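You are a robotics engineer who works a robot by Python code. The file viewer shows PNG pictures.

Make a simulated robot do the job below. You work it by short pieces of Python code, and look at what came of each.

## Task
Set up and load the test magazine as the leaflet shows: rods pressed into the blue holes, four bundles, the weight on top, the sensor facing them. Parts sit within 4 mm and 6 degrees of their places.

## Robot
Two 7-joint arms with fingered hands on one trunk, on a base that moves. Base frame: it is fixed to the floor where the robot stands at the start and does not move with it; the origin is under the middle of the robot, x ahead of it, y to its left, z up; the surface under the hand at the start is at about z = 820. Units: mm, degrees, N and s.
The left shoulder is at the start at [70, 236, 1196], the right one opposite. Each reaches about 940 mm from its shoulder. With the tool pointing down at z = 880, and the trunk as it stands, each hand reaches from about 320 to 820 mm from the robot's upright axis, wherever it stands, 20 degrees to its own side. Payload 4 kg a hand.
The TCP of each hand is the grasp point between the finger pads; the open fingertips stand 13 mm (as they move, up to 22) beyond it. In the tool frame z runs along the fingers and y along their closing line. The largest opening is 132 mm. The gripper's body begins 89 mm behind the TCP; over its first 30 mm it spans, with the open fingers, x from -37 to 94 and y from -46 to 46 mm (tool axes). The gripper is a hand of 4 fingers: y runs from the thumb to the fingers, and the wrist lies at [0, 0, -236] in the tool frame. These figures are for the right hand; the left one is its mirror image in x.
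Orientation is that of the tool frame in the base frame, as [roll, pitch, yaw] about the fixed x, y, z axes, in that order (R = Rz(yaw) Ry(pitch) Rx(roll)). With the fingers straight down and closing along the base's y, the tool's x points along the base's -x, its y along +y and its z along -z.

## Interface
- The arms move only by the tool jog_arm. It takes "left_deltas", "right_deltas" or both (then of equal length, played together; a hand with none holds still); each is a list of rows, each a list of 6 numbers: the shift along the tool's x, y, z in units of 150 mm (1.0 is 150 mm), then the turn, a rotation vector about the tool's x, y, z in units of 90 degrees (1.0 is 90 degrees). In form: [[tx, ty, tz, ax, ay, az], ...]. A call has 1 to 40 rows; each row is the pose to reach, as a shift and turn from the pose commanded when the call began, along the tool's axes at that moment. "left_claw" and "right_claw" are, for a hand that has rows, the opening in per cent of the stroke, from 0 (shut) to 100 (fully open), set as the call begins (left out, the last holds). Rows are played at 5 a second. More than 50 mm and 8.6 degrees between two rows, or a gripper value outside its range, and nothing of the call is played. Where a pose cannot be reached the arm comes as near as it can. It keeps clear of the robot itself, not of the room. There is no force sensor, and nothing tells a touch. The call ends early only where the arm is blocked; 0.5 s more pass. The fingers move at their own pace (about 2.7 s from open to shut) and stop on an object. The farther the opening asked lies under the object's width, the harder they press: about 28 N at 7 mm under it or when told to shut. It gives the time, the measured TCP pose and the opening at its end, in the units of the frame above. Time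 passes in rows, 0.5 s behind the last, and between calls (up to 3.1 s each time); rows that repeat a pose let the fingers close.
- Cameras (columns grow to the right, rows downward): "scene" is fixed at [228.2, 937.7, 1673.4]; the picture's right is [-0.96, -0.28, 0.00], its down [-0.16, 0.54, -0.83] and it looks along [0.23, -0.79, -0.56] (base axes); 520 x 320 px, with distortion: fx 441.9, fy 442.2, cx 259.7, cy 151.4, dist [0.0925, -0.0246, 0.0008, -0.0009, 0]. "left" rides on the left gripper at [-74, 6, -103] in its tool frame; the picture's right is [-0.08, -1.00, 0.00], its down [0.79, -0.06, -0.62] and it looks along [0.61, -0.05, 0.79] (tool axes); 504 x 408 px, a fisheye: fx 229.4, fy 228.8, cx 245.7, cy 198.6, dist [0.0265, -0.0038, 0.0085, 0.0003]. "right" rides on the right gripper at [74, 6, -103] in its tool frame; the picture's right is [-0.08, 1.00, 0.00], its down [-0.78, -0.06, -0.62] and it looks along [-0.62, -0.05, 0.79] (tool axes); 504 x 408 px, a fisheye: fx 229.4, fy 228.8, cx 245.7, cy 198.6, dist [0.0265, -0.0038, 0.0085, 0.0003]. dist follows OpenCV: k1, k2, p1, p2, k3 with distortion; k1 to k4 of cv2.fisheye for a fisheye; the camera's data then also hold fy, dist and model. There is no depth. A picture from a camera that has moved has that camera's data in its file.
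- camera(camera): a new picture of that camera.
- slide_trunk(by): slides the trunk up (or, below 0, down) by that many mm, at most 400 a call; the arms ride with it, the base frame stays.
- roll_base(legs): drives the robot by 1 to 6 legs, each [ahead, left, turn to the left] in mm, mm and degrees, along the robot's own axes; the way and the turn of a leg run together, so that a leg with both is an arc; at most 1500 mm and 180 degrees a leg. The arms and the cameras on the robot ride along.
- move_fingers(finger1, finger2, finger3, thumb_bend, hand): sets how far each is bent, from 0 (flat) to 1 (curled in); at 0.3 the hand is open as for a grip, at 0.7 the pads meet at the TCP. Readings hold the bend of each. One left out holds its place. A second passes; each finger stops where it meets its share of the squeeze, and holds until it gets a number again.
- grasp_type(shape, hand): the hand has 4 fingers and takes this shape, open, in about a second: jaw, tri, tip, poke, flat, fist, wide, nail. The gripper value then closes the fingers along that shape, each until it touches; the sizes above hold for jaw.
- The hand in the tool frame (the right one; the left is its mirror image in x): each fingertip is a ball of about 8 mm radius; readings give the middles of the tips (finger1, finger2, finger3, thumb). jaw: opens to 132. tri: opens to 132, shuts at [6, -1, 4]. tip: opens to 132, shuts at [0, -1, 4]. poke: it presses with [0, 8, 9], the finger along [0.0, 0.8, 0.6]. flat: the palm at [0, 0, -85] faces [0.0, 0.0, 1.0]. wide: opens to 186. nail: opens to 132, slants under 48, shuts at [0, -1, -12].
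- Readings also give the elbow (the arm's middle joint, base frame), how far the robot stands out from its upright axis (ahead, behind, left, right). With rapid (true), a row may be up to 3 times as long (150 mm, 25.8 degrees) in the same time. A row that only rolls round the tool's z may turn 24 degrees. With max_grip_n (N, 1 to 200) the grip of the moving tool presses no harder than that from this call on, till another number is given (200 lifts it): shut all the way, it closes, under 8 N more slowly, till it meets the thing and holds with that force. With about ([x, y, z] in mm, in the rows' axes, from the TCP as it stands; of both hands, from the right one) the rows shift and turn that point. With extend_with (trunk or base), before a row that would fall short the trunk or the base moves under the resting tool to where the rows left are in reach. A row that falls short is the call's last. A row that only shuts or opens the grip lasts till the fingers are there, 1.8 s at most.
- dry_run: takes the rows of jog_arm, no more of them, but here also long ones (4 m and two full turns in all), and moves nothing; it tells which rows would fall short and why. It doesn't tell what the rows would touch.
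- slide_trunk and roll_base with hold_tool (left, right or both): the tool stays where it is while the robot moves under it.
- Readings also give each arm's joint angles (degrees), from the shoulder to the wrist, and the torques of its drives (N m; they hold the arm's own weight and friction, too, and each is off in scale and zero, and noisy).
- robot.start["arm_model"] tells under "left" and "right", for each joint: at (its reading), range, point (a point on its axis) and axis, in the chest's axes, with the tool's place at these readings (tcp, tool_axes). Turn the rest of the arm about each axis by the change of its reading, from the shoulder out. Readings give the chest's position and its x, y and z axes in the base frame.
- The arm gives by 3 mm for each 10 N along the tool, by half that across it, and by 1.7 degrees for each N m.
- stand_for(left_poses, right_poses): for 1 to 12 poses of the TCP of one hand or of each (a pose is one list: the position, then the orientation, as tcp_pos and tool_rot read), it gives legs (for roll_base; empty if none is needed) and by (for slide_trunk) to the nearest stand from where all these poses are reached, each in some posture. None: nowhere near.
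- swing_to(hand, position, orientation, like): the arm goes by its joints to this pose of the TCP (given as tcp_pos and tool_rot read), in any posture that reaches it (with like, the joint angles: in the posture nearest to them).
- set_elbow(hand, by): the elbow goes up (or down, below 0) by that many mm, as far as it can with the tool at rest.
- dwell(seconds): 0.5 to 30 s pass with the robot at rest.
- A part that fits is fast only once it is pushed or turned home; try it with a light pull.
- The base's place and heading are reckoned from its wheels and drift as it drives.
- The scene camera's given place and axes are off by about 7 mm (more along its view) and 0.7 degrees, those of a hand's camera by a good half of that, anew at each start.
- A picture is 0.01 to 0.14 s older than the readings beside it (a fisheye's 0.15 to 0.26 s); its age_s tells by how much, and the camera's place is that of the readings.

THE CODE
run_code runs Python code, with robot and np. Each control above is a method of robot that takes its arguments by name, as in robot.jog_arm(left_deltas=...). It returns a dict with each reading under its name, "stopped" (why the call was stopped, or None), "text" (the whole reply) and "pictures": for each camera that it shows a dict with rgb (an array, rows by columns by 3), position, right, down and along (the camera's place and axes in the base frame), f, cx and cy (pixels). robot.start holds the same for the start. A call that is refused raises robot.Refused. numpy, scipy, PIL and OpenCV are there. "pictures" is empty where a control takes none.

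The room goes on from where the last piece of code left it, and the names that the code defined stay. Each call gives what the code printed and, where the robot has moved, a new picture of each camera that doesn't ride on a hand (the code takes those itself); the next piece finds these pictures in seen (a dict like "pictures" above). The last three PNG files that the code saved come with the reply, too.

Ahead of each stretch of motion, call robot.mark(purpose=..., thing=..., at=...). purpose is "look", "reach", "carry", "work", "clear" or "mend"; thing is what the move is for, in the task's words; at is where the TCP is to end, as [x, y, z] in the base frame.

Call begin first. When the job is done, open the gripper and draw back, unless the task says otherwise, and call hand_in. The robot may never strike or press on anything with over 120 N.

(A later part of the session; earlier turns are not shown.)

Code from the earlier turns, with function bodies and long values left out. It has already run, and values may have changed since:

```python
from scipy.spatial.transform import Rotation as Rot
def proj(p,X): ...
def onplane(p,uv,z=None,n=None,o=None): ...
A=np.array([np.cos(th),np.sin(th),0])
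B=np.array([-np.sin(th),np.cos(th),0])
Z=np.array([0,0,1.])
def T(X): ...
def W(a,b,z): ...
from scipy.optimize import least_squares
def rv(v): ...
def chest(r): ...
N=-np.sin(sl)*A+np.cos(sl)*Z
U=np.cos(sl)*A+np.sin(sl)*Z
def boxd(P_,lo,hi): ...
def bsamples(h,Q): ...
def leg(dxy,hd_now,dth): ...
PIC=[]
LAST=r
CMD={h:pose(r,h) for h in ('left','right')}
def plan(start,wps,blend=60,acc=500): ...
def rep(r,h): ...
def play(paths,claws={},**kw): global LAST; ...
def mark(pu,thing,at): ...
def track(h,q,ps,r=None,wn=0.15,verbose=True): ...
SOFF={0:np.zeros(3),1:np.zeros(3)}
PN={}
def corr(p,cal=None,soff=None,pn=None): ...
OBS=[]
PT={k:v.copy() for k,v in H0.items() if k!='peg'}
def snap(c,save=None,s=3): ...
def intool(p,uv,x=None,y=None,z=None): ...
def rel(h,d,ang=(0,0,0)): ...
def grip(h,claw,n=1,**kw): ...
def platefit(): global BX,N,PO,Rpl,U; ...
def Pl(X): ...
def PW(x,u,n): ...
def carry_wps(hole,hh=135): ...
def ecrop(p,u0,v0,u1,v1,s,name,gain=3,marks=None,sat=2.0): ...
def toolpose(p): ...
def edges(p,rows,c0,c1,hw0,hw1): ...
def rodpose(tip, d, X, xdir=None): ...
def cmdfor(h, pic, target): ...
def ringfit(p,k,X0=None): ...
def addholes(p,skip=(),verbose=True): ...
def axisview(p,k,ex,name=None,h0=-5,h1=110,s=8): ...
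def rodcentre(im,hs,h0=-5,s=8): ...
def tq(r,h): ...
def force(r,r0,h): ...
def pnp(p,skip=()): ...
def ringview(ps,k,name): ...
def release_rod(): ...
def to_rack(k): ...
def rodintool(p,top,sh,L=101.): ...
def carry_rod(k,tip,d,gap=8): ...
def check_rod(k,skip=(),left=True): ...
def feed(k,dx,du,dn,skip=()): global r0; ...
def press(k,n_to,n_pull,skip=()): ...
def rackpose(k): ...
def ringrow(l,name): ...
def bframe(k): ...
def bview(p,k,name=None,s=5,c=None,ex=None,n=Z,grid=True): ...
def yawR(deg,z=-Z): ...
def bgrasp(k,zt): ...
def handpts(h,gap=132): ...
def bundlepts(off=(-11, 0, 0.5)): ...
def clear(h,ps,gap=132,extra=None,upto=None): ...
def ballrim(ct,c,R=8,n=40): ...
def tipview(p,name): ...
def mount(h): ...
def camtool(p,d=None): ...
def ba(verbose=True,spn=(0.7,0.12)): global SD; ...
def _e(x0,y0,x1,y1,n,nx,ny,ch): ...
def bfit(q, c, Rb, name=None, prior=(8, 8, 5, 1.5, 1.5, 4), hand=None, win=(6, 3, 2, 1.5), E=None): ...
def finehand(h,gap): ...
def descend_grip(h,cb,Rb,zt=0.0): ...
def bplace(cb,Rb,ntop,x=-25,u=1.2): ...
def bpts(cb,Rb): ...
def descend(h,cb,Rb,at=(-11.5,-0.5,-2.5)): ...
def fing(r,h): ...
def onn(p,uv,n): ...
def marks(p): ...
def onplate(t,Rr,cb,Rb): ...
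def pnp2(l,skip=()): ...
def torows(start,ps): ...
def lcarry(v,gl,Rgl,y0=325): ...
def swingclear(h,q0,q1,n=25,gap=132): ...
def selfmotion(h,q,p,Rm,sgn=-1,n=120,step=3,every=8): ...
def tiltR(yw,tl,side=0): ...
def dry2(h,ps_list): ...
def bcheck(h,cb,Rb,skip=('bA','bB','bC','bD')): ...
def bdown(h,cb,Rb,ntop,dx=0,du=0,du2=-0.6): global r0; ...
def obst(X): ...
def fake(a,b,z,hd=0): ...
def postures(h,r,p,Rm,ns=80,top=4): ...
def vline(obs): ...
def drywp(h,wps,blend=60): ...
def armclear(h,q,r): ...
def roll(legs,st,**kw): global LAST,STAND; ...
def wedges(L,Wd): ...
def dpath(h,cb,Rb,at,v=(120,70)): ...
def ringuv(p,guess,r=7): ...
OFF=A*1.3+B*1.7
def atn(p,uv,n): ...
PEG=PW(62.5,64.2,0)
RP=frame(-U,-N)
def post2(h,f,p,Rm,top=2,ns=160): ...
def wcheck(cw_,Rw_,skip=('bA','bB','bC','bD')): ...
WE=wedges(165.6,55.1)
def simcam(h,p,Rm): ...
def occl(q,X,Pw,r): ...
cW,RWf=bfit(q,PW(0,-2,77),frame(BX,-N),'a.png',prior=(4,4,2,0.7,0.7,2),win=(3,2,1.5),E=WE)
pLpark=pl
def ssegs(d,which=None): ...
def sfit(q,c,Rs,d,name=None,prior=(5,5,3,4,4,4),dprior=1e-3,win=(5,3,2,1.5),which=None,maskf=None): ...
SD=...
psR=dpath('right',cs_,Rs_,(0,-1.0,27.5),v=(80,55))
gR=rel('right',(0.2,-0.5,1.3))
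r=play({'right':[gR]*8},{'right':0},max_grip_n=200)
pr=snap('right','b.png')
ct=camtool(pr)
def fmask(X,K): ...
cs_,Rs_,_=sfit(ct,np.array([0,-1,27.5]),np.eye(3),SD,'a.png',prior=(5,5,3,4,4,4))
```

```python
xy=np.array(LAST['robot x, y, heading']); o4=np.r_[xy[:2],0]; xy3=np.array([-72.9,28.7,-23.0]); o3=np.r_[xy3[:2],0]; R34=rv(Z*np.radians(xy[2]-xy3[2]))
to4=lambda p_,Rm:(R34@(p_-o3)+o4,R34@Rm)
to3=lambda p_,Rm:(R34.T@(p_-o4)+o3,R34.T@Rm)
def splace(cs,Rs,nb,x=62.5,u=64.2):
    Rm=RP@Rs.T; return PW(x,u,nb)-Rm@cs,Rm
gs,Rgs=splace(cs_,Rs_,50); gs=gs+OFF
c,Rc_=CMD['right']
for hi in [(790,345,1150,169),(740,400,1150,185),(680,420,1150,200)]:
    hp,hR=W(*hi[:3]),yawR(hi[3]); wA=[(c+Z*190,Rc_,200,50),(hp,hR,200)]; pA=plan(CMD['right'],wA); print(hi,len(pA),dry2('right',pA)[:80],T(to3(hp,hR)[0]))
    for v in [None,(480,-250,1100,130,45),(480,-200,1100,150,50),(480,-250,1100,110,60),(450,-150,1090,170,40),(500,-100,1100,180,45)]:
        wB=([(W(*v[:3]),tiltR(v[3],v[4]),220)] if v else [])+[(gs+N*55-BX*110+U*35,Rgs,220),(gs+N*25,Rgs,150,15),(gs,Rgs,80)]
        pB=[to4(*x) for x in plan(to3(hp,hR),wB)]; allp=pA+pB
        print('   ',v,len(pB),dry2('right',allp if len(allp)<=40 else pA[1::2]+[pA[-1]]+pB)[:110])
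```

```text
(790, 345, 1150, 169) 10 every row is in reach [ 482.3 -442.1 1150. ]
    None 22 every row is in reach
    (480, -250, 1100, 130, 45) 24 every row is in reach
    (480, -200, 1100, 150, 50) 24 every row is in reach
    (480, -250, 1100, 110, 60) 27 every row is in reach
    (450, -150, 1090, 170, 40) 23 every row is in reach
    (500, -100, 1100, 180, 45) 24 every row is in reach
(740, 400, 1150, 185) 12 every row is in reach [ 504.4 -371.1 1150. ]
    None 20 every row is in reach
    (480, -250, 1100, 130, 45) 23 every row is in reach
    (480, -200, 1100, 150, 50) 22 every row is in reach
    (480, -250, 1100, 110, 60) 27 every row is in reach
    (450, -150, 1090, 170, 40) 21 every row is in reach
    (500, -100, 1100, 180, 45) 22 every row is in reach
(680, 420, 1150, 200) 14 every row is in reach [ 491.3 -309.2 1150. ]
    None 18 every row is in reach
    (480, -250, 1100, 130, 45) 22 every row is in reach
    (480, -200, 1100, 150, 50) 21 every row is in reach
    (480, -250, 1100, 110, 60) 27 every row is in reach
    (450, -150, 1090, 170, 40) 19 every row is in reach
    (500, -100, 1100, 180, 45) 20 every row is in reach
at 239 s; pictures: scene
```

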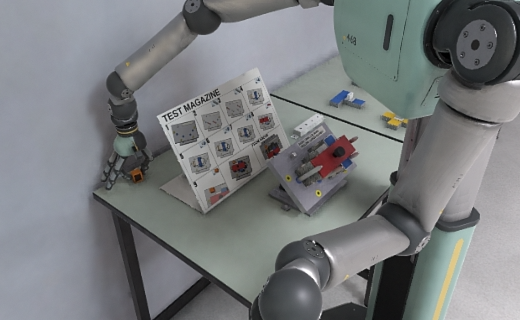

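```python
hp,hR=W(775,358,1158),yawR(174); wA=[(c+Z*30,Rc_,90,10),(c+Z*190,Rc_,200,50),(hp,hR,200)]; pA=plan(CMD['right'],wA); t_=dry2('right',pA); print(t_); clear('right',pA,28)
if t_.startswith('every'):
    mark('carry','sensor',hp)
    r=play({'right':pA}); fing(r,'right')
    pr=snap('right'); cs_,Rs_,_=sfit(camtool(pr),cs_,Rs_,SD,'a.png',prior=(5,5,3,4,4,4))
    xy=np.array(r['robot x, y, heading']); lg2=leg(xy3[:2]-xy[:2],xy[2],xy3[2]-xy[2]); print(lg2)
    c0,Rb0=chest(LAST); out={}
    for f_ in np.linspace(0,1,25):
        t=np.radians(lg2[2]*f_); V=np.array([[np.sin(t),-(1-np.cos(t))],[1-np.cos(t),np.sin(t)]])/np.radians(lg2[2])
        d=rv(Z*np.radians(xy[2]))@np.r_[V@np.array(lg2[:2]),0]; Rz=rv(Z*t); o0=np.r_[xy[:2],0]
        tf=lambda X:(X-o0)@Rz.T+o0+d
        for h,gp in (('left',48),('right',28)):
            Ps,rs=bsamples(h,np.array(LAST[h+'_joint angles'])[None]); Ph,rh=handpts(h,gp)
            if h=='right': Ph=np.r_[Ph,[[0,0,12],[23,100,-5],[-23,100,-5]]]; rh=np.r_[rh,20,10,10]
            X=np.r_[Ps[0]@Rb0.T+c0,Ph@CMD[h][1].T+CMD[h][0]]; dd=obst(tf(X))
            for k,v in dd.items(): out[h,k]=min(out.get((h,k),999),int((v-np.r_[rs,rh]).min()))
    print(out,T(tf(CMD['right'][0])),T(o0+d))
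```

```text
every row is in reach
12 {'hand': {'plate': (323, 0), 'rods': (427, 0), 'leaf': (43, 4), 'table': (20, 0), 'wall': (12, 0)}}
right stop None t 242.4 T [ 775.2  357.4 1157.5] err(tool) [-0.2 -0.6  0.5] [0.2, 0.2, 0.3] gap 23.5 q [ 114   52 -122   83  -79   15   94] chz 1434.5
[[22.9, 83.9, 2.4], [-0.1, 19.8, 5.0], [-23.3, 81.1, 2.2], [0.0, -19.0, 3.0]] [0.18, 0.63, 0.23, 0.63] [18.85, -5.01, 8.28, -1.8, -0.02, 0.14, 0.01]
sfit n 90 med 0.13 {np.str_('back'): 0.07, np.str_('tl'): -0.09, np.str_('tr'): -0.12, np.str_('fl'): -0.02, np.str_('fr'): 0.07, np.str_('fb'): 0.38, np.str_('pl'): -0.05, np.str_('pr'): 0.02, np.str_('pt'): 0.08, np.str_('pb'): 0.48}
c [0.54, 0.28, 26.35] ang [2.21, 0.38, 0.01] dims [21.4, 27.58, 33.9, 19.99, 6.15, 29.65]
[-231.12021722385296, 28.402588684284254, -59.6]
{('left', 'plate'): 93, ('left', 'rods'): 156, ('left', 'leaf'): 174, ('left', 'table'): 150, ('left', 'wall'): 427, ('right', 'plate'): 268, ('right', 'rods'): 377, ('right', 'leaf'): 37, ('right', 'table'): 306, ('right', 'wall'): 40} [ 485.9 -422.6 1158. ] [-78.3  -2.1   0. ]
at 242 s; pictures: scene, a.png
```

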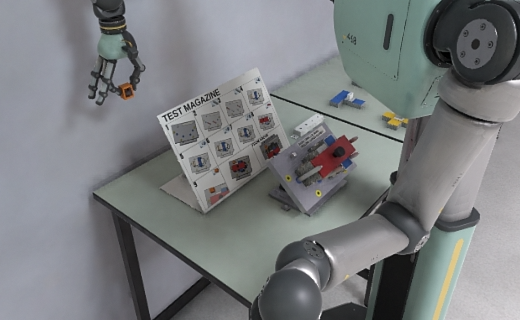

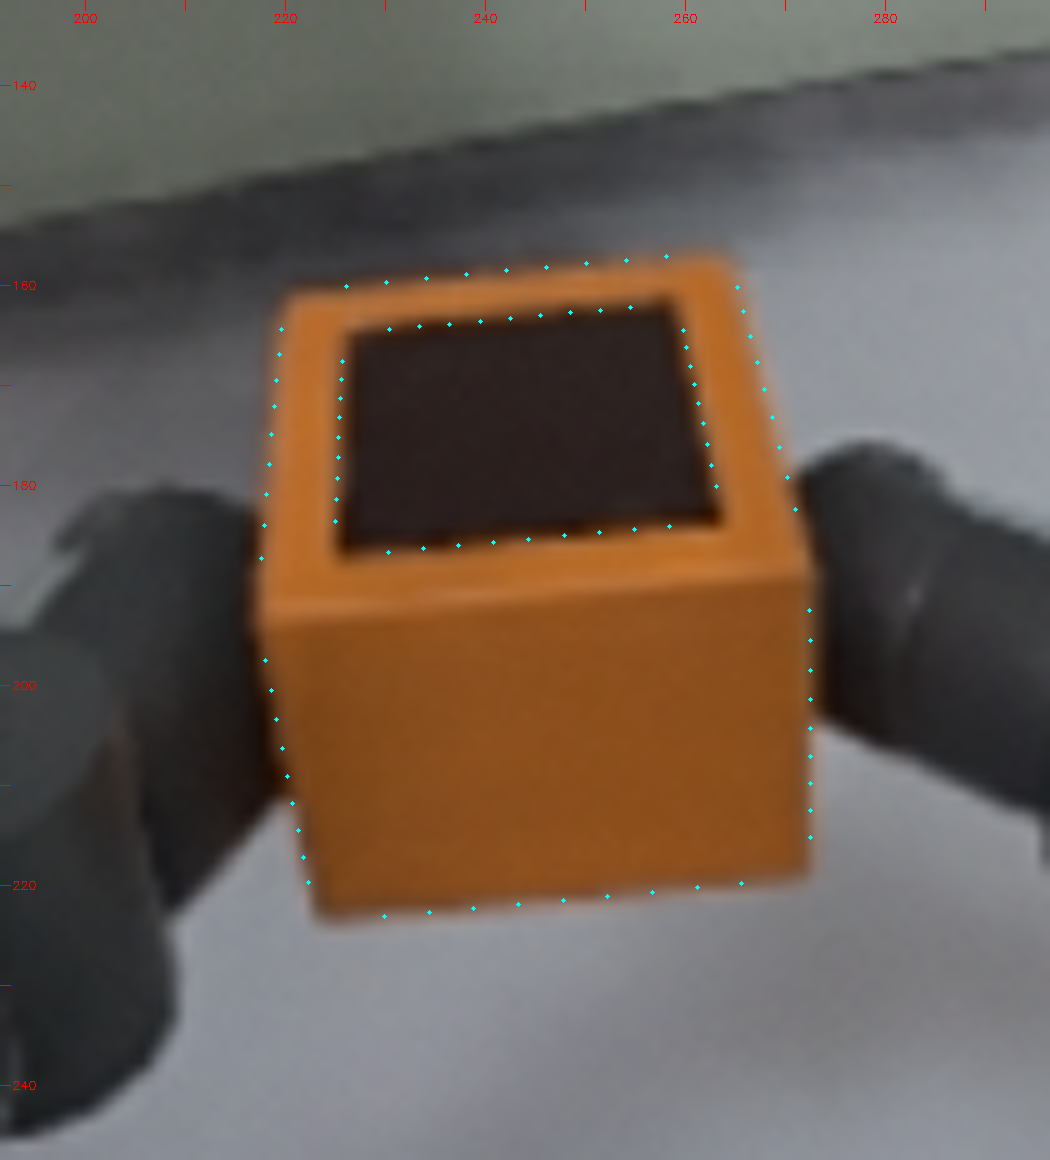

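```python
mark('carry','sensor',W(486,-423,1158))
r=roll([lg2],5); SOFF[5]=SOFF[3].copy(); fing(r,'right')
pl=snap('left','b.png'); pr=snap('right'); cs_,Rs_,_=sfit(camtool(pr),cs_,Rs_,SD,None,prior=(5,5,3,4,4,4))
for p_ in (pLpark,pl):
    q=corr(p_); print(p_['id'],[(k,proj(q,PT[k]).round(1).tolist(),ringuv(p_,proj(q,PT[k]),r=9).round(1).tolist()) for k in ('yA','yB')])
```

```text
None [-76.1, 33.5, -23.1] [-83.1   1.1   0. ] 245.6 [-68.6, 29.9, 1434.4]
left [440.3 328.9 991.2] [   8   -6   20  109   28 -103 -156]
right [ 484.9 -424.7 1156.5] [ 114   52 -122   83  -79   15   94]
[[22.9, 83.9, 2.4], [-0.5, 19.1, 4.7], [-23.9, 77.3, 4.0], [0.0, -19.0, 3.0]] [0.18, 0.63, 0.26, 0.63] [18.57, -5.22, 8.13, -1.9, -0.06, -0.03, 0.05]
sfit n 90 med 0.14 {np.str_('back'): 0.01, np.str_('tl'): -0.06, np.str_('tr'): -0.01, np.str_('fl'): 0.02, np.str_('fr'): 0.06, np.str_('fb'): 0.36, np.str_('pl'): -0.04, np.str_('pr'): 0.02, np.str_('pt'): 0.07, np.str_('pb'): 0.64}
c [-0.0, 0.41, 26.43] ang [1.75, 0.16, -0.35] dims [21.4, 27.58, 33.9, 19.99, 6.15, 29.65]
108 [('yA', [62.1, 127.4], [64.6, 126.1]), ('yB', [29.1, 67.7], [31.3, 66.9])]
115 [('yA', [62.3, 127.7], [65.6, 125.6]), ('yB', [29.5, 67.9], [32.0, 65.9])]
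at 246 s; pictures: scene, b.png
```

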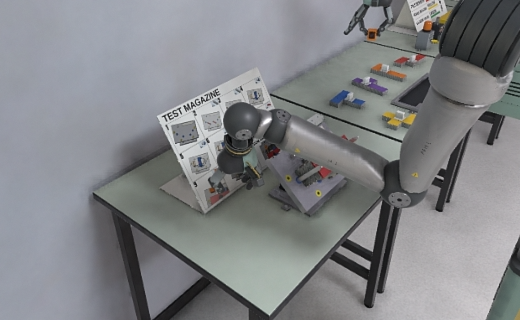

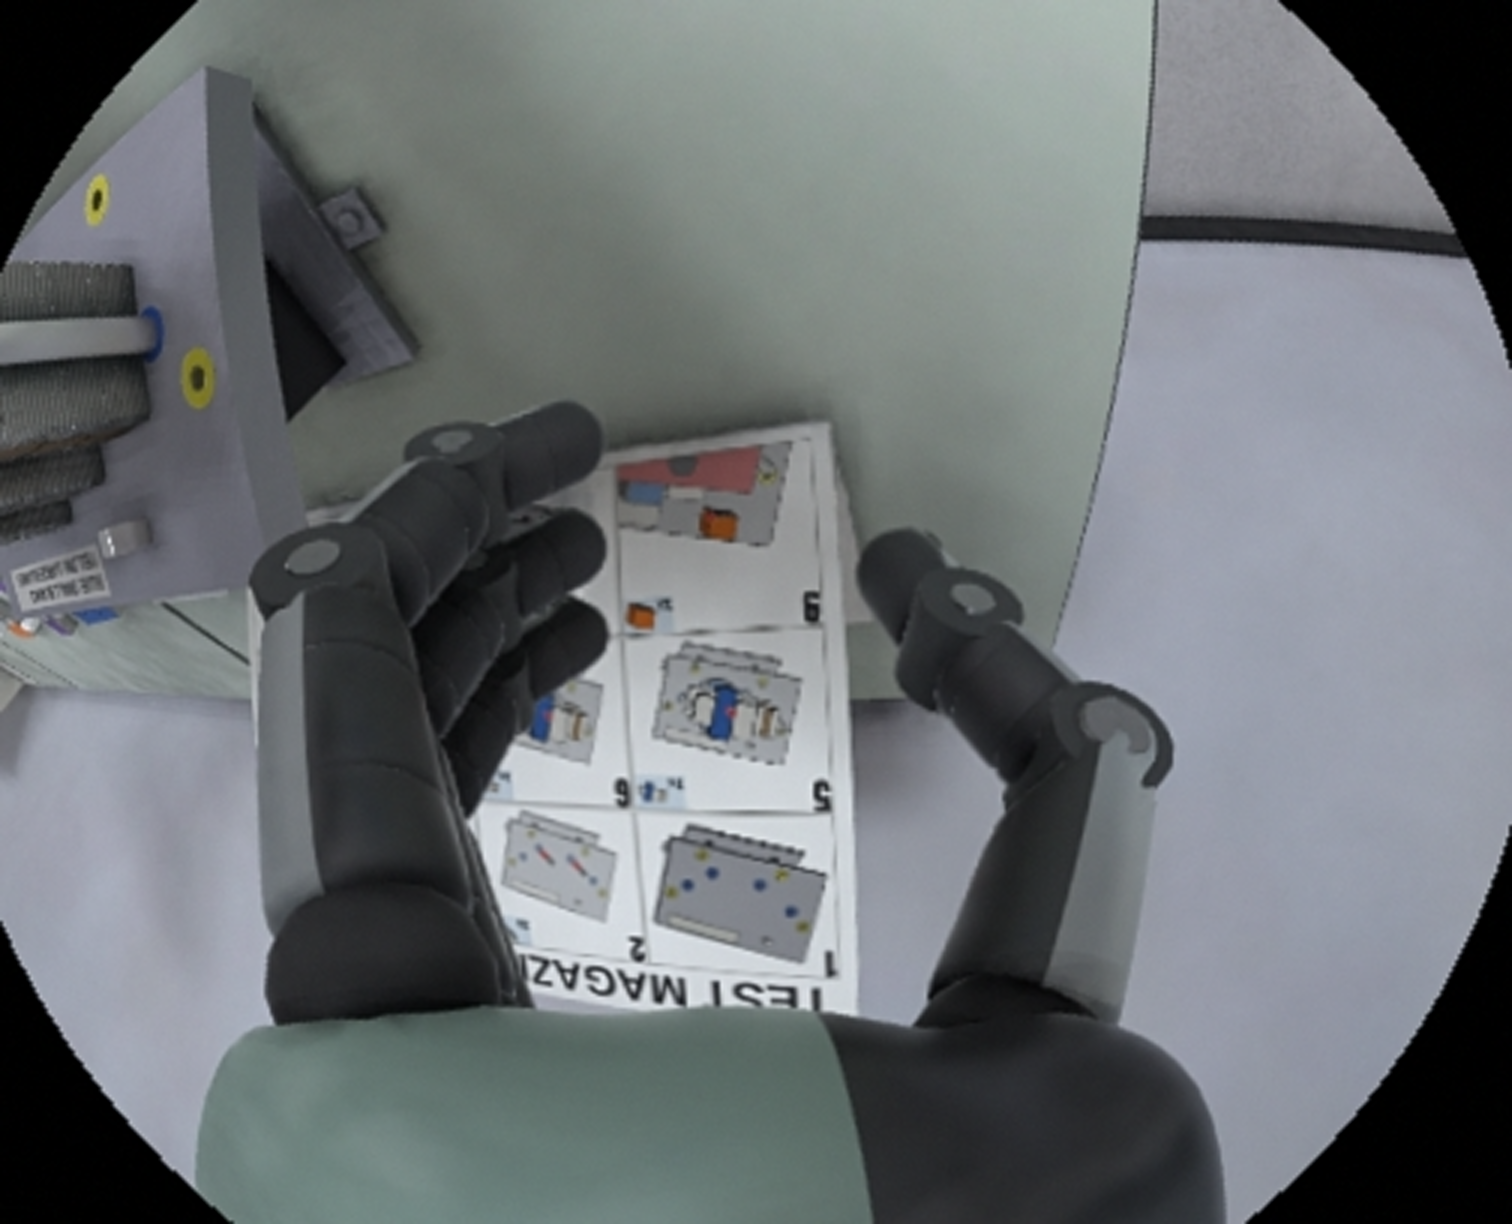

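```python
OFF=A*0.8+B*4.3; SOFF[5]=np.r_[-OFF[:2],0]
def stackd(X):
    q=Pl(X); return np.minimum.reduce([boxd(q,np.array([-86,-32,0]),np.array([86,28,78.5])),boxd(q,np.array([-47,-55,0]),np.array([-3,53,72])),boxd(q,np.array([-4,-32,0]),np.array([43,42,72])),boxd(q,np.array([-13,-16,0]),np.array([13,10,108]))])
PRt=np.r_[handpts('right',24)[0][12:24],handpts('right',24)[0][36:],[[x,y,z] for x in (-23,23) for y,z in ((80,3),(72,-20),(58,-50),(35,-90))],[[0,0,12]]]; rRt=np.r_[handpts('right',24)[1][12:24],handpts('right',24)[1][36:],[10]*8,17]
def rclear(ps):
    X=np.array([PRt@Rm.T+p_-OFF for p_,Rm in ps]); d=obst(X); d['stack']=stackd(X)
    c0,Rb0=chest(LAST); Ps,rs=bsamples('left',np.array(LAST['left_joint angles'])[None]); Ph,rh=handpts('left',48); XL=np.r_[Ps[0]@Rb0.T+c0,Ph@CMD['left'][1].T+CMD['left'][0]]-OFF; rl=np.r_[rs,rh]
    d['left']=(np.linalg.norm(X[:,:,None]-XL[None,None],axis=3)-rl).min(2)
    out={k:(int((v-rRt).min()),int((v-rRt).min(1).argmin())) for k,v in d.items()}; print(len(ps),out); return out
gs,Rgs=splace(cs_,Rs_,50); gs=gs+OFF
wB=[(gs+N*60-BX*120+U*45,Rgs,220),(gs+N*28+U*5,Rgs,150,15),(gs,Rgs,80)]
psR=plan(CMD['right'],wB); t_=dry2('right',psR); print(t_); o=rclear(psR); rclear([(gs-N*50,Rgs)])
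if t_.startswith('every') and min(v[0] for v in o.values())>10:
    mark('carry','sensor',gs-N*50)
    r=play({'right':psR+[psR[-1]]*2}); fing(r,'right'); print(T(np.array(r['right_elbow'])))
```

```text
every row is in reach
22 {'plate': (47, 21), 'rods': (43, 21), 'leaf': (227, 7), 'table': (173, 21), 'wall': (315, 0), 'stack': (11, 21), 'left': (75, 21)}
1 {'plate': (-2, 0), 'rods': (25, 0), 'leaf': (189, 0), 'table': (134, 0), 'wall': (453, 0), 'stack': (0, 0), 'left': (75, 0)}
right stop None t 251.2 T [ 376.   108.7 1021.2] err(tool) [-0.9  0.6 -1.7] [0.11, -0.08, -0.18] gap 23.6 q [  96  -23 -125  100  -75  -35  129] chz 1429.8
[[23.4, 84.9, 1.2], [-0.1, 19.2, 4.0], [-23.9, 77.3, 4.0], [0.0, -19.0, 3.0]] [0.18, 0.64, 0.26, 0.63] [15.77, 1.63, 5.91, -0.31, -0.7, -0.63, 0.08]
[ 300.4  -76.  1447.9]
at 251 s; pictures: scene
```

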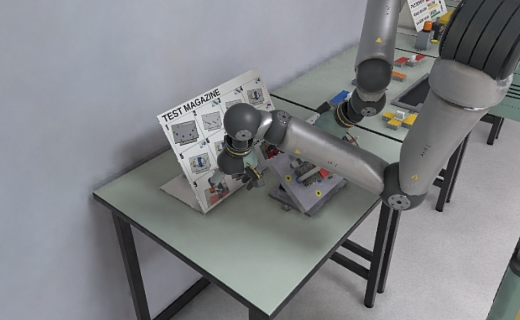

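```python
pr=snap('right','a.png'); pl=snap('left'); print(pr['id'],pl['id']); ecrop(pl,0,110,110,230,9,'b.png',gain=1.5,sat=1)
cs_,Rs_,_=sfit(camtool(pr),cs_,Rs_,SD,None,prior=(5,5,3,4,4,4))
```

```text
117 118
sfit n 90 med 0.22 {np.str_('back'): 0.04, np.str_('tl'): 0.11, np.str_('tr'): 0.1, np.str_('fl'): -0.0, np.str_('fr'): -0.06, np.str_('fb'): 0.57, np.str_('pl'): 0.19, np.str_('pr'): 0.11, np.str_('pt'): 0.12, np.str_('pb'): 0.63}
c [-0.26, 0.32, 27.04] ang [1.31, 0.74, 0.11] dims [21.4, 27.58, 33.9, 19.99, 6.15, 29.65]
at 251 s; pictures: a.png, b.png
```

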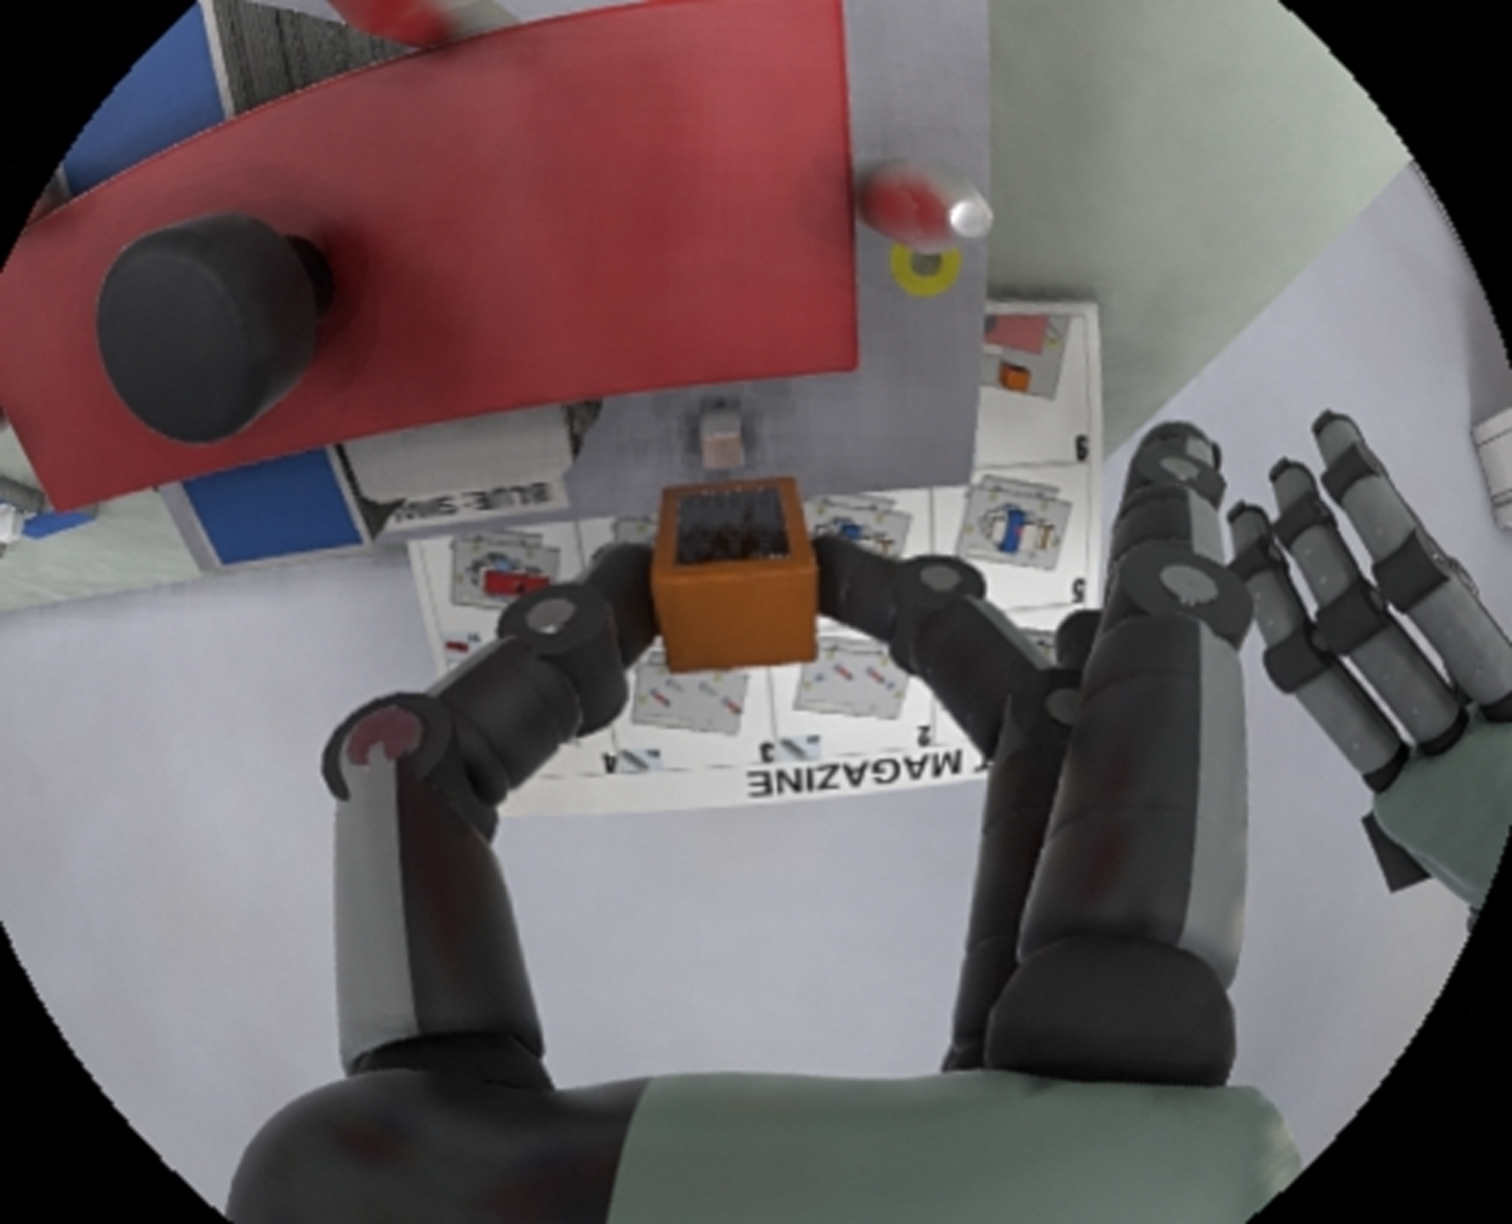

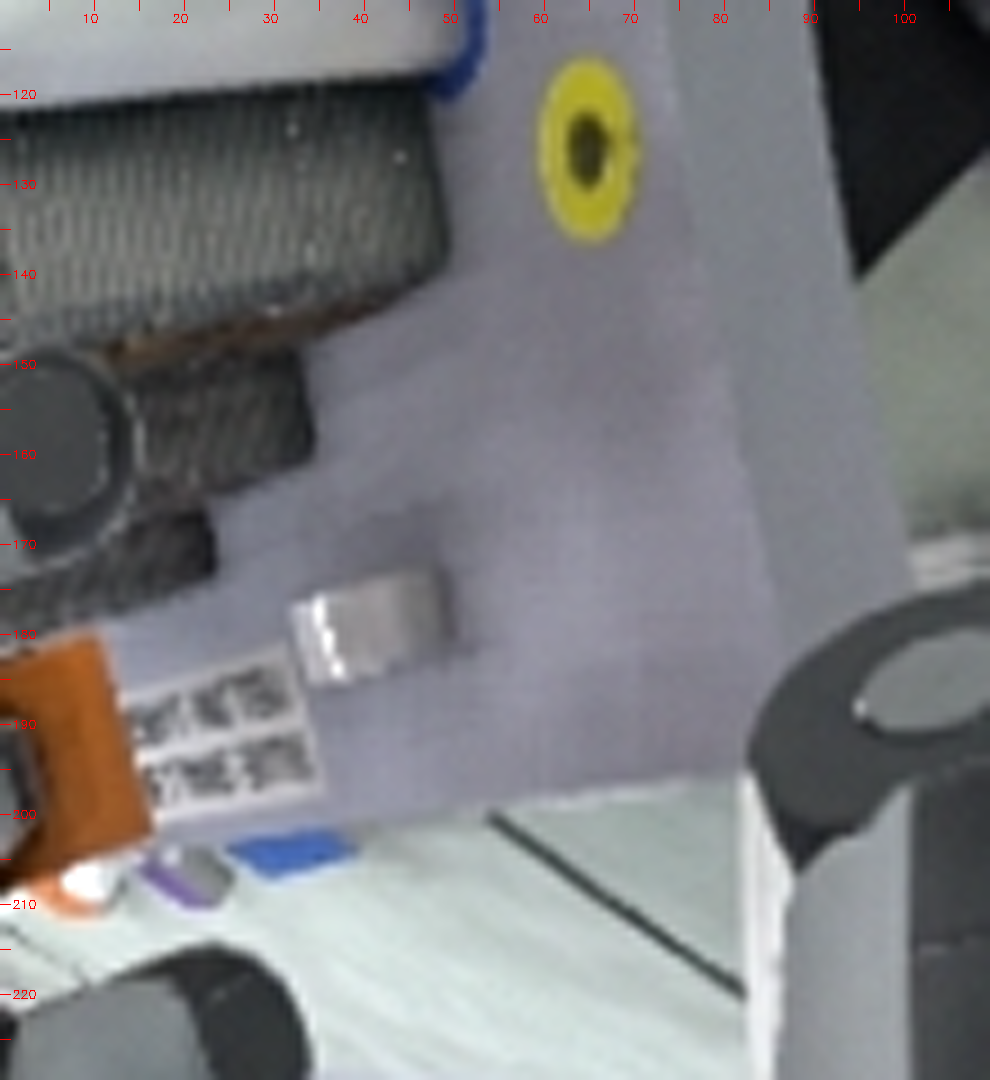

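```python
pnp2(pr,('bA','bB','bC','bD')); q=corr(pr)
cor=[PEG+BX*a_+U*b_+N*n_ for n_ in (0,16) for a_ in (-5,5) for b_ in (-5,5)]
ecrop(pr,222,125,262,165,24,'a.png',gain=3,sat=1,marks=proj(q,np.array(cor)))
cW2,RW2=bfit(q,cW,RWf,'b.png',prior=(4,4,4,0.5,0.5,1),win=(3,2,1.5),E=WE); print(Pl(cW2),Pl(cW))
c,Rc_=CMD['right']; ps=[(c-N*d,Rc_) for d in np.linspace(5,55,11)]; print(dry2('right',ps)); o=track('right',LAST['right_joint angles'],ps)
p98=PIC[98]; ecrop(p98,312,28,352,68,24,'c.png',gain=2,sat=1,marks=proj(corr(p98),np.array(cor)))
```

```text
117 right ['yA r9.4 n45 e0.07']
pn [-0.15, 1.46, 0.86, -0.08, -0.02, 0.01]
bfit n 49 med 0.14 d [0.62, 0.02, -0.19, 0.0, -0.2, -0.3]
[ 0.8 -2.9 78.8] [ 0.2 -2.9 78.6]
every row is in reach
[[  89  -18 -120   99  -79  -40  124    0  132]
 [  87  -17 -119   98  -80  -42  122    0  138]
 [  86  -16 -118   97  -80  -44  121    0  144]
 [  84  -15 -118   96  -80  -45  119    0  150]
 [  83  -14 -117   95  -80  -46  117    0  156]
 [  82  -13 -116   94  -80  -47  115    0  162]
 [  80  -12 -115   93  -80  -49  113    0  163]
 [  79  -11 -114   92  -79  -50  111    0  163]
 [  77  -10 -113   91  -79  -52  108    0  163]
 [  75   -9 -112   90  -79  -53  106    0  162]
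 [  73   -8 -110   89  -78  -55  103    0  161]]
[  73   -8 -110   89  -78  -55  103    0  161]
at 251 s; pictures: scene, a.png, b.png, c.png
```

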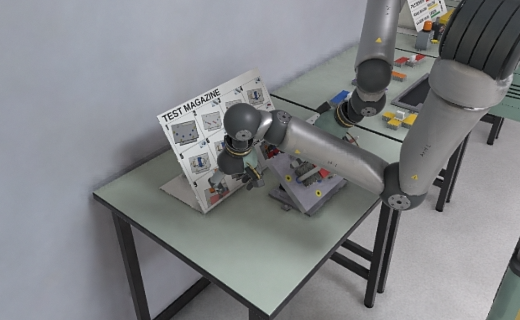

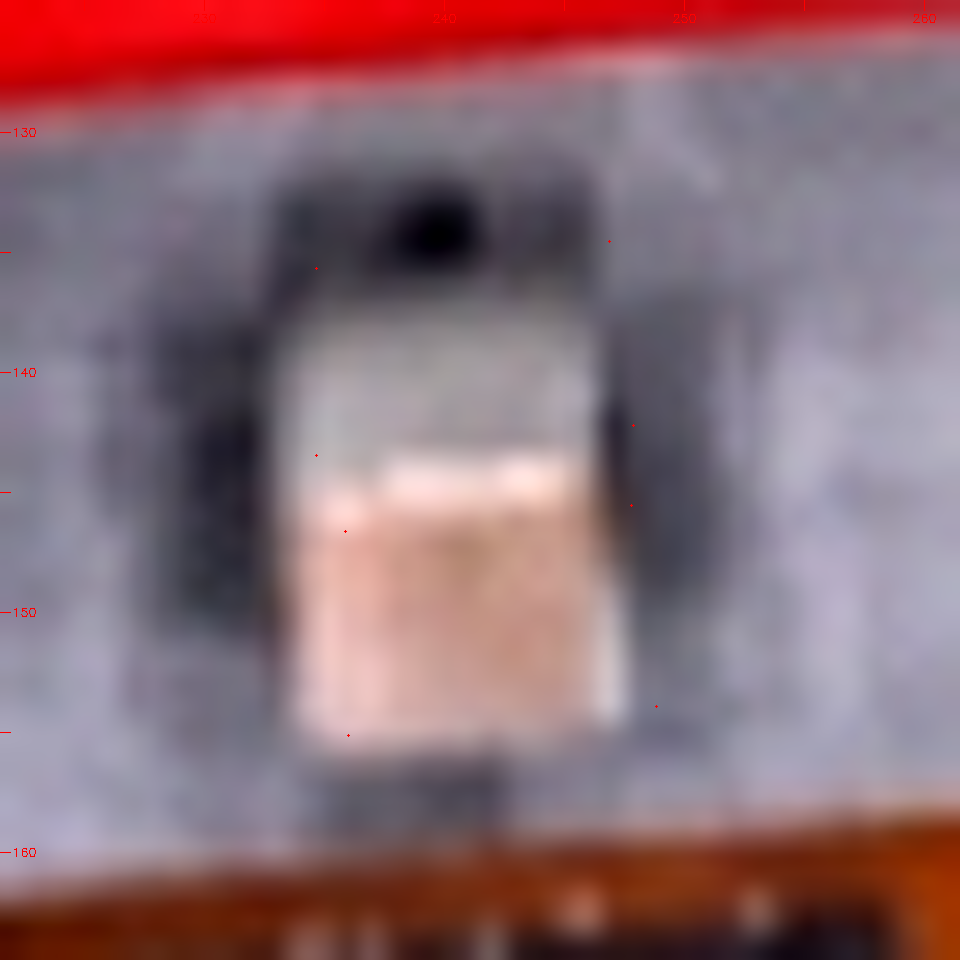

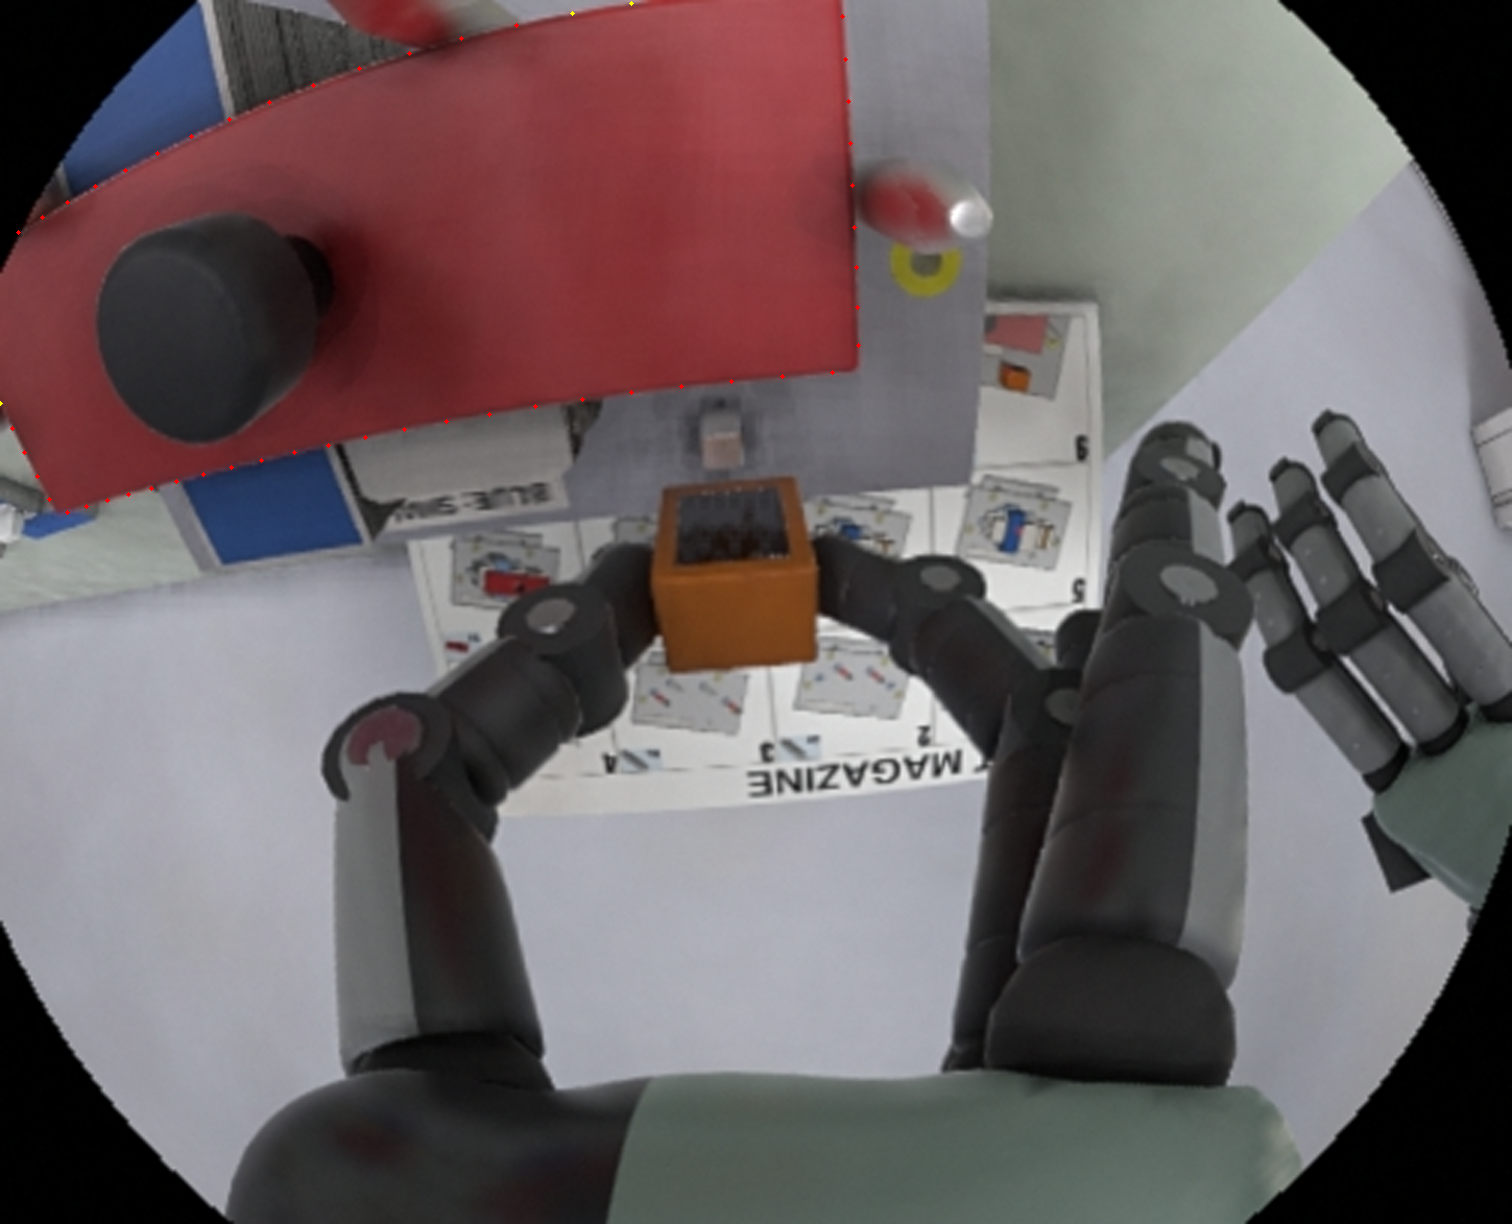

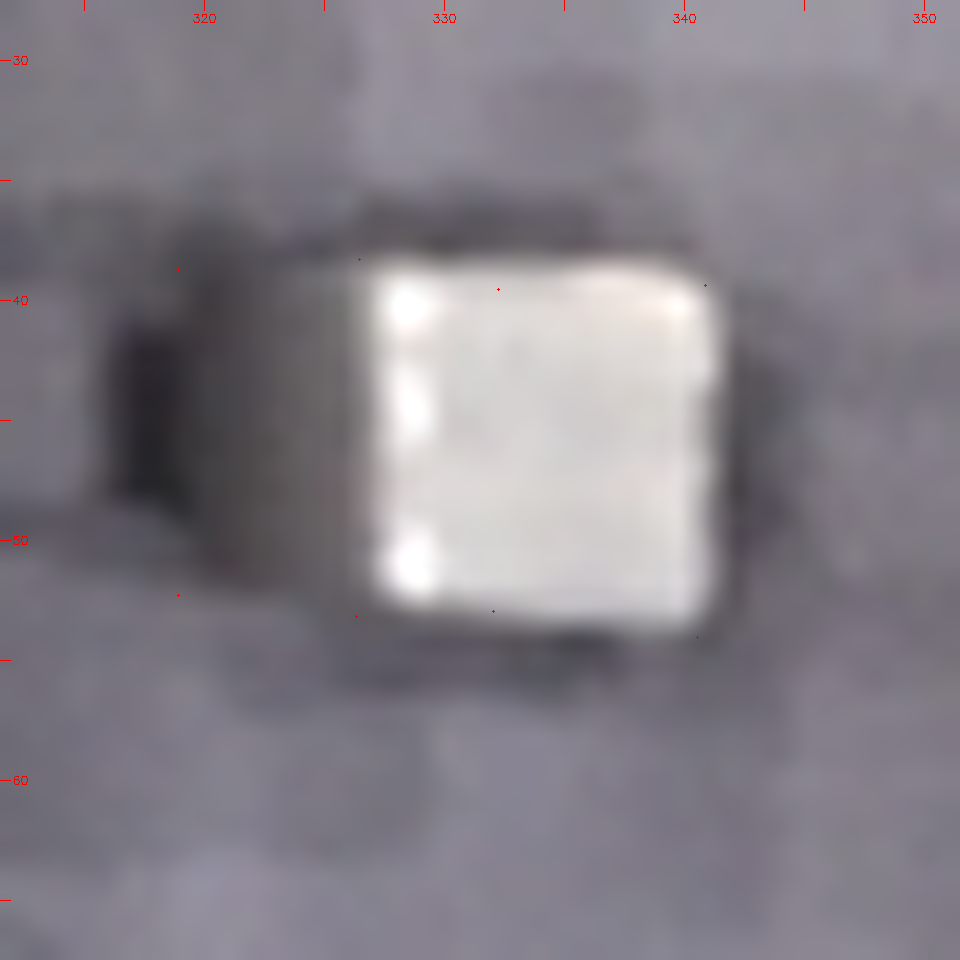

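```python
def atx(p,uv,x): return Pl(onplane(corr(p),uv,n=BX,o=PO+BX*x))
def setpn(p,obs,prior=(1.5,1.5,1.5,.15,.15,.15)):
    X=np.array([o[0] for o in obs]); uv=np.array([o[1] for o in obs]); sg=np.array([o[2] for o in obs])
    s_=least_squares(lambda x: np.r_[((proj(corr(p,pn=x),X)-uv)/sg[:,None]).ravel(),x/np.array(prior)],np.zeros(6)); PN[p['id']]=s_.x
    print(p['id'],'pn',s_.x.round(2).tolist(),'res',(proj(corr(p),X)-uv).round(2).tolist())
ecrop(pr,272,108,300,136,24,'a.png',gain=2,sat=1); ecrop(pl,0,165,60,215,18,'b.png',gain=2,sat=1); ecrop(pr,292,55,336,103,20,'c.png',gain=1.5,sat=1)
print([o for o in OBS if o[0]==117])
print('peg from 117',atn(pr,(240,149.75),16))
t_,Rr=toolpose(pr); print('sensor',Pl(t_+Rr@cs_),np.degrees(Rot.from_matrix(RP.T@Rr@Rs_).as_rotvec()))
for k in ('yA','yB'): print(k,ringfit(pl,k), ringuv(pl,proj(corr(pl),PT[k])+[3,-2],r=9))
```

```text
[(117, 'yA', array([308.2,  86.6]), 0.3)]
peg from 117 [61.  64.9 16. ]
sensor [62.5 66.5 49.5] [-0.4  0.4  0.3]
yA (array([ 64.7, 126.2]), np.float64(9.476608597226292), np.int64(72), np.float64(0.2281016591784395)) [ 65. 126.]
yB (array([31.6, 66.9]), np.float64(9.453340710498926), np.int64(56), np.float64(0.3492165329105612)) [31.5 66.8]
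at 251 s; pictures: a.png, b.png, c.png
```

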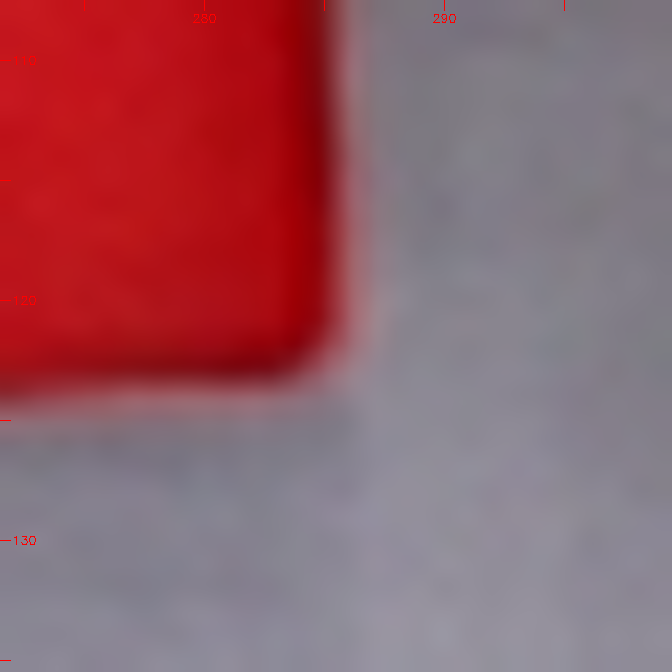

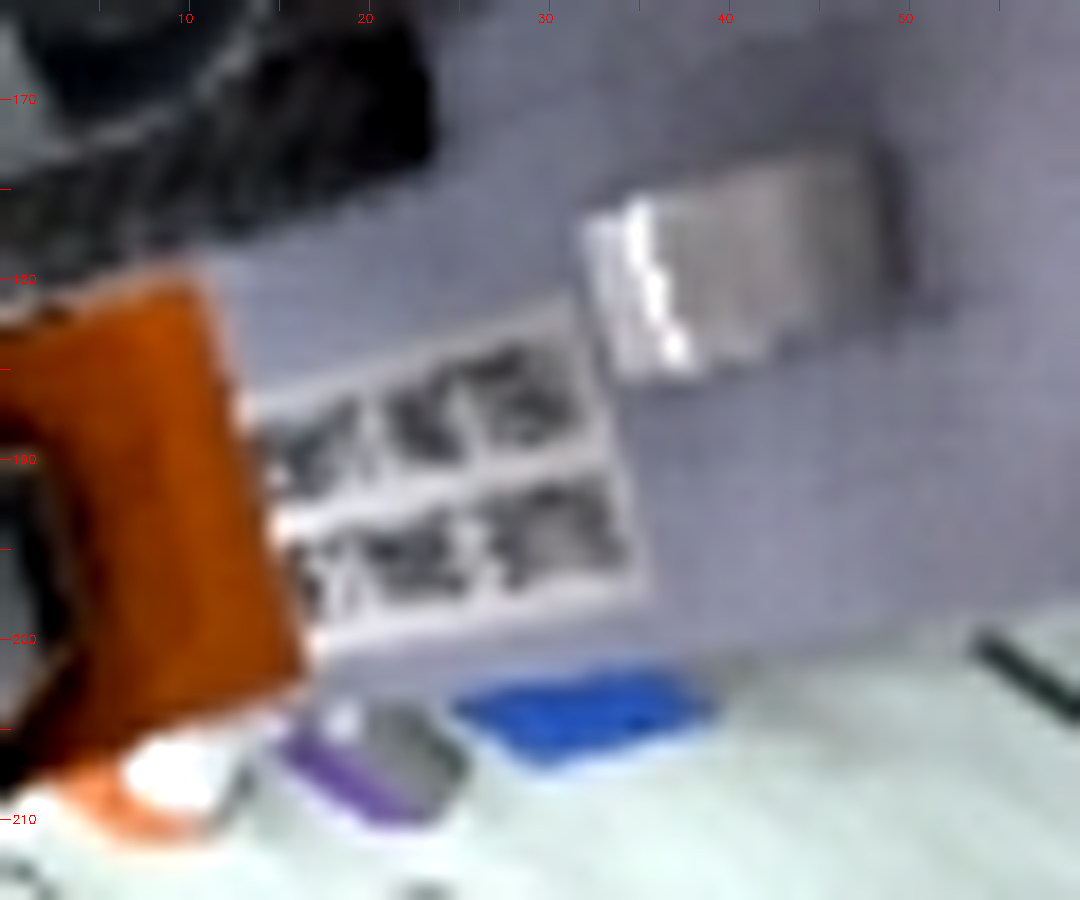

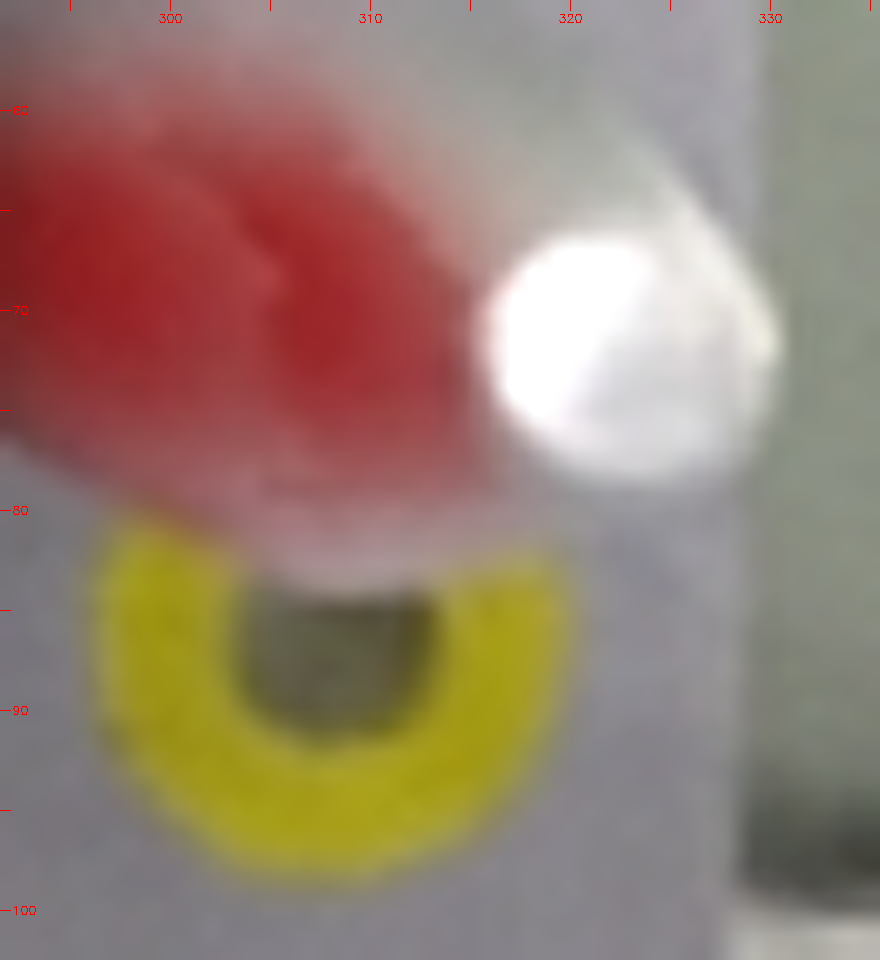

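```python
setpn(pl,[(PT['yA'],(64.8,126.1),0.3),(PT['yB'],(31.6,66.9),0.4),(PEG+BX*5+N*16,(36.5,180.4),0.4)],prior=(3,3,3,.3,.3,.3))
print('peg',atx(pl,(35.2,175.6),67.5),atx(pl,(38,185.3),67.5),atx(pl,(47.3,172.3),67.5),atx(pl,(49.3,182),67.5))
print('sensor',atx(pl,(10.7,179.0),77.8),atx(pl,(16.8,202.5),77.8),atx(pl,(0,182.3),77.8),atx(pl,(2,207),77.8))
def wobs(p):
    # points on the weight's edges as seen in this picture, tied to its measured pose
    q=corr(p); c2,R2=bfit(q,cW,RWf,None,prior=(4,4,4,0.5,0.5,1),win=(3,2,1.5),E=WE); out=[]
    for x,y in [(82.8,27.5),(82.8,-15),(0,27.5),(0,-27.5)]:
        out.append((cW+RWf@np.array([x,y,0]),proj(q,c2+R2@np.array([x,y,0])),0.5))
    return out
wo=wobs(pr)
setpn(pr,wo+[(PT['yA'],(308.2,86.6),0.3),(PEG+N*16,(240,149.75),0.3)],prior=(2,2,2,.3,.3,.3))
t_,Rr=toolpose(pr); print('peg',atn(pr,(240,149.75),16),'sensor',Pl(t_+Rr@cs_),np.degrees(Rot.from_matrix(RP.T@Rr@Rs_).as_rotvec()))
```

```text
118 pn [-0.76, 1.97, 0.67, 0.32, 0.09, -0.06] res [[-0.24, 0.2], [-0.18, -0.31], [0.65, -0.16]]
peg [67.5 59.  16.9] [67.5 69.5 16.5] [67.5 59.3  1.3] [67.5 69.9  1.8]
sensor [77.8 55.4 48.7] [77.8 77.7 49.2] [77.8 55.4 60. ] [77.8 76.6 64.9]
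bfit n 49 med 0.14 d [0.62, 0.02, -0.19, 0.0, -0.2, -0.3]
117 pn [-1.55, 2.2, 1.25, 0.28, 0.45, 0.29] res [[-0.7, 0.58], [-0.16, 0.69], [-1.14, 0.02], [-0.32, -0.65], [-0.62, 0.3], [1.61, -0.63]]
peg [61.2 64.6 16. ] sensor [62.4 66.5 49.1] [-0.9  0.8  0.3]
at 251 s; pictures: none, as the robot has not moved
```

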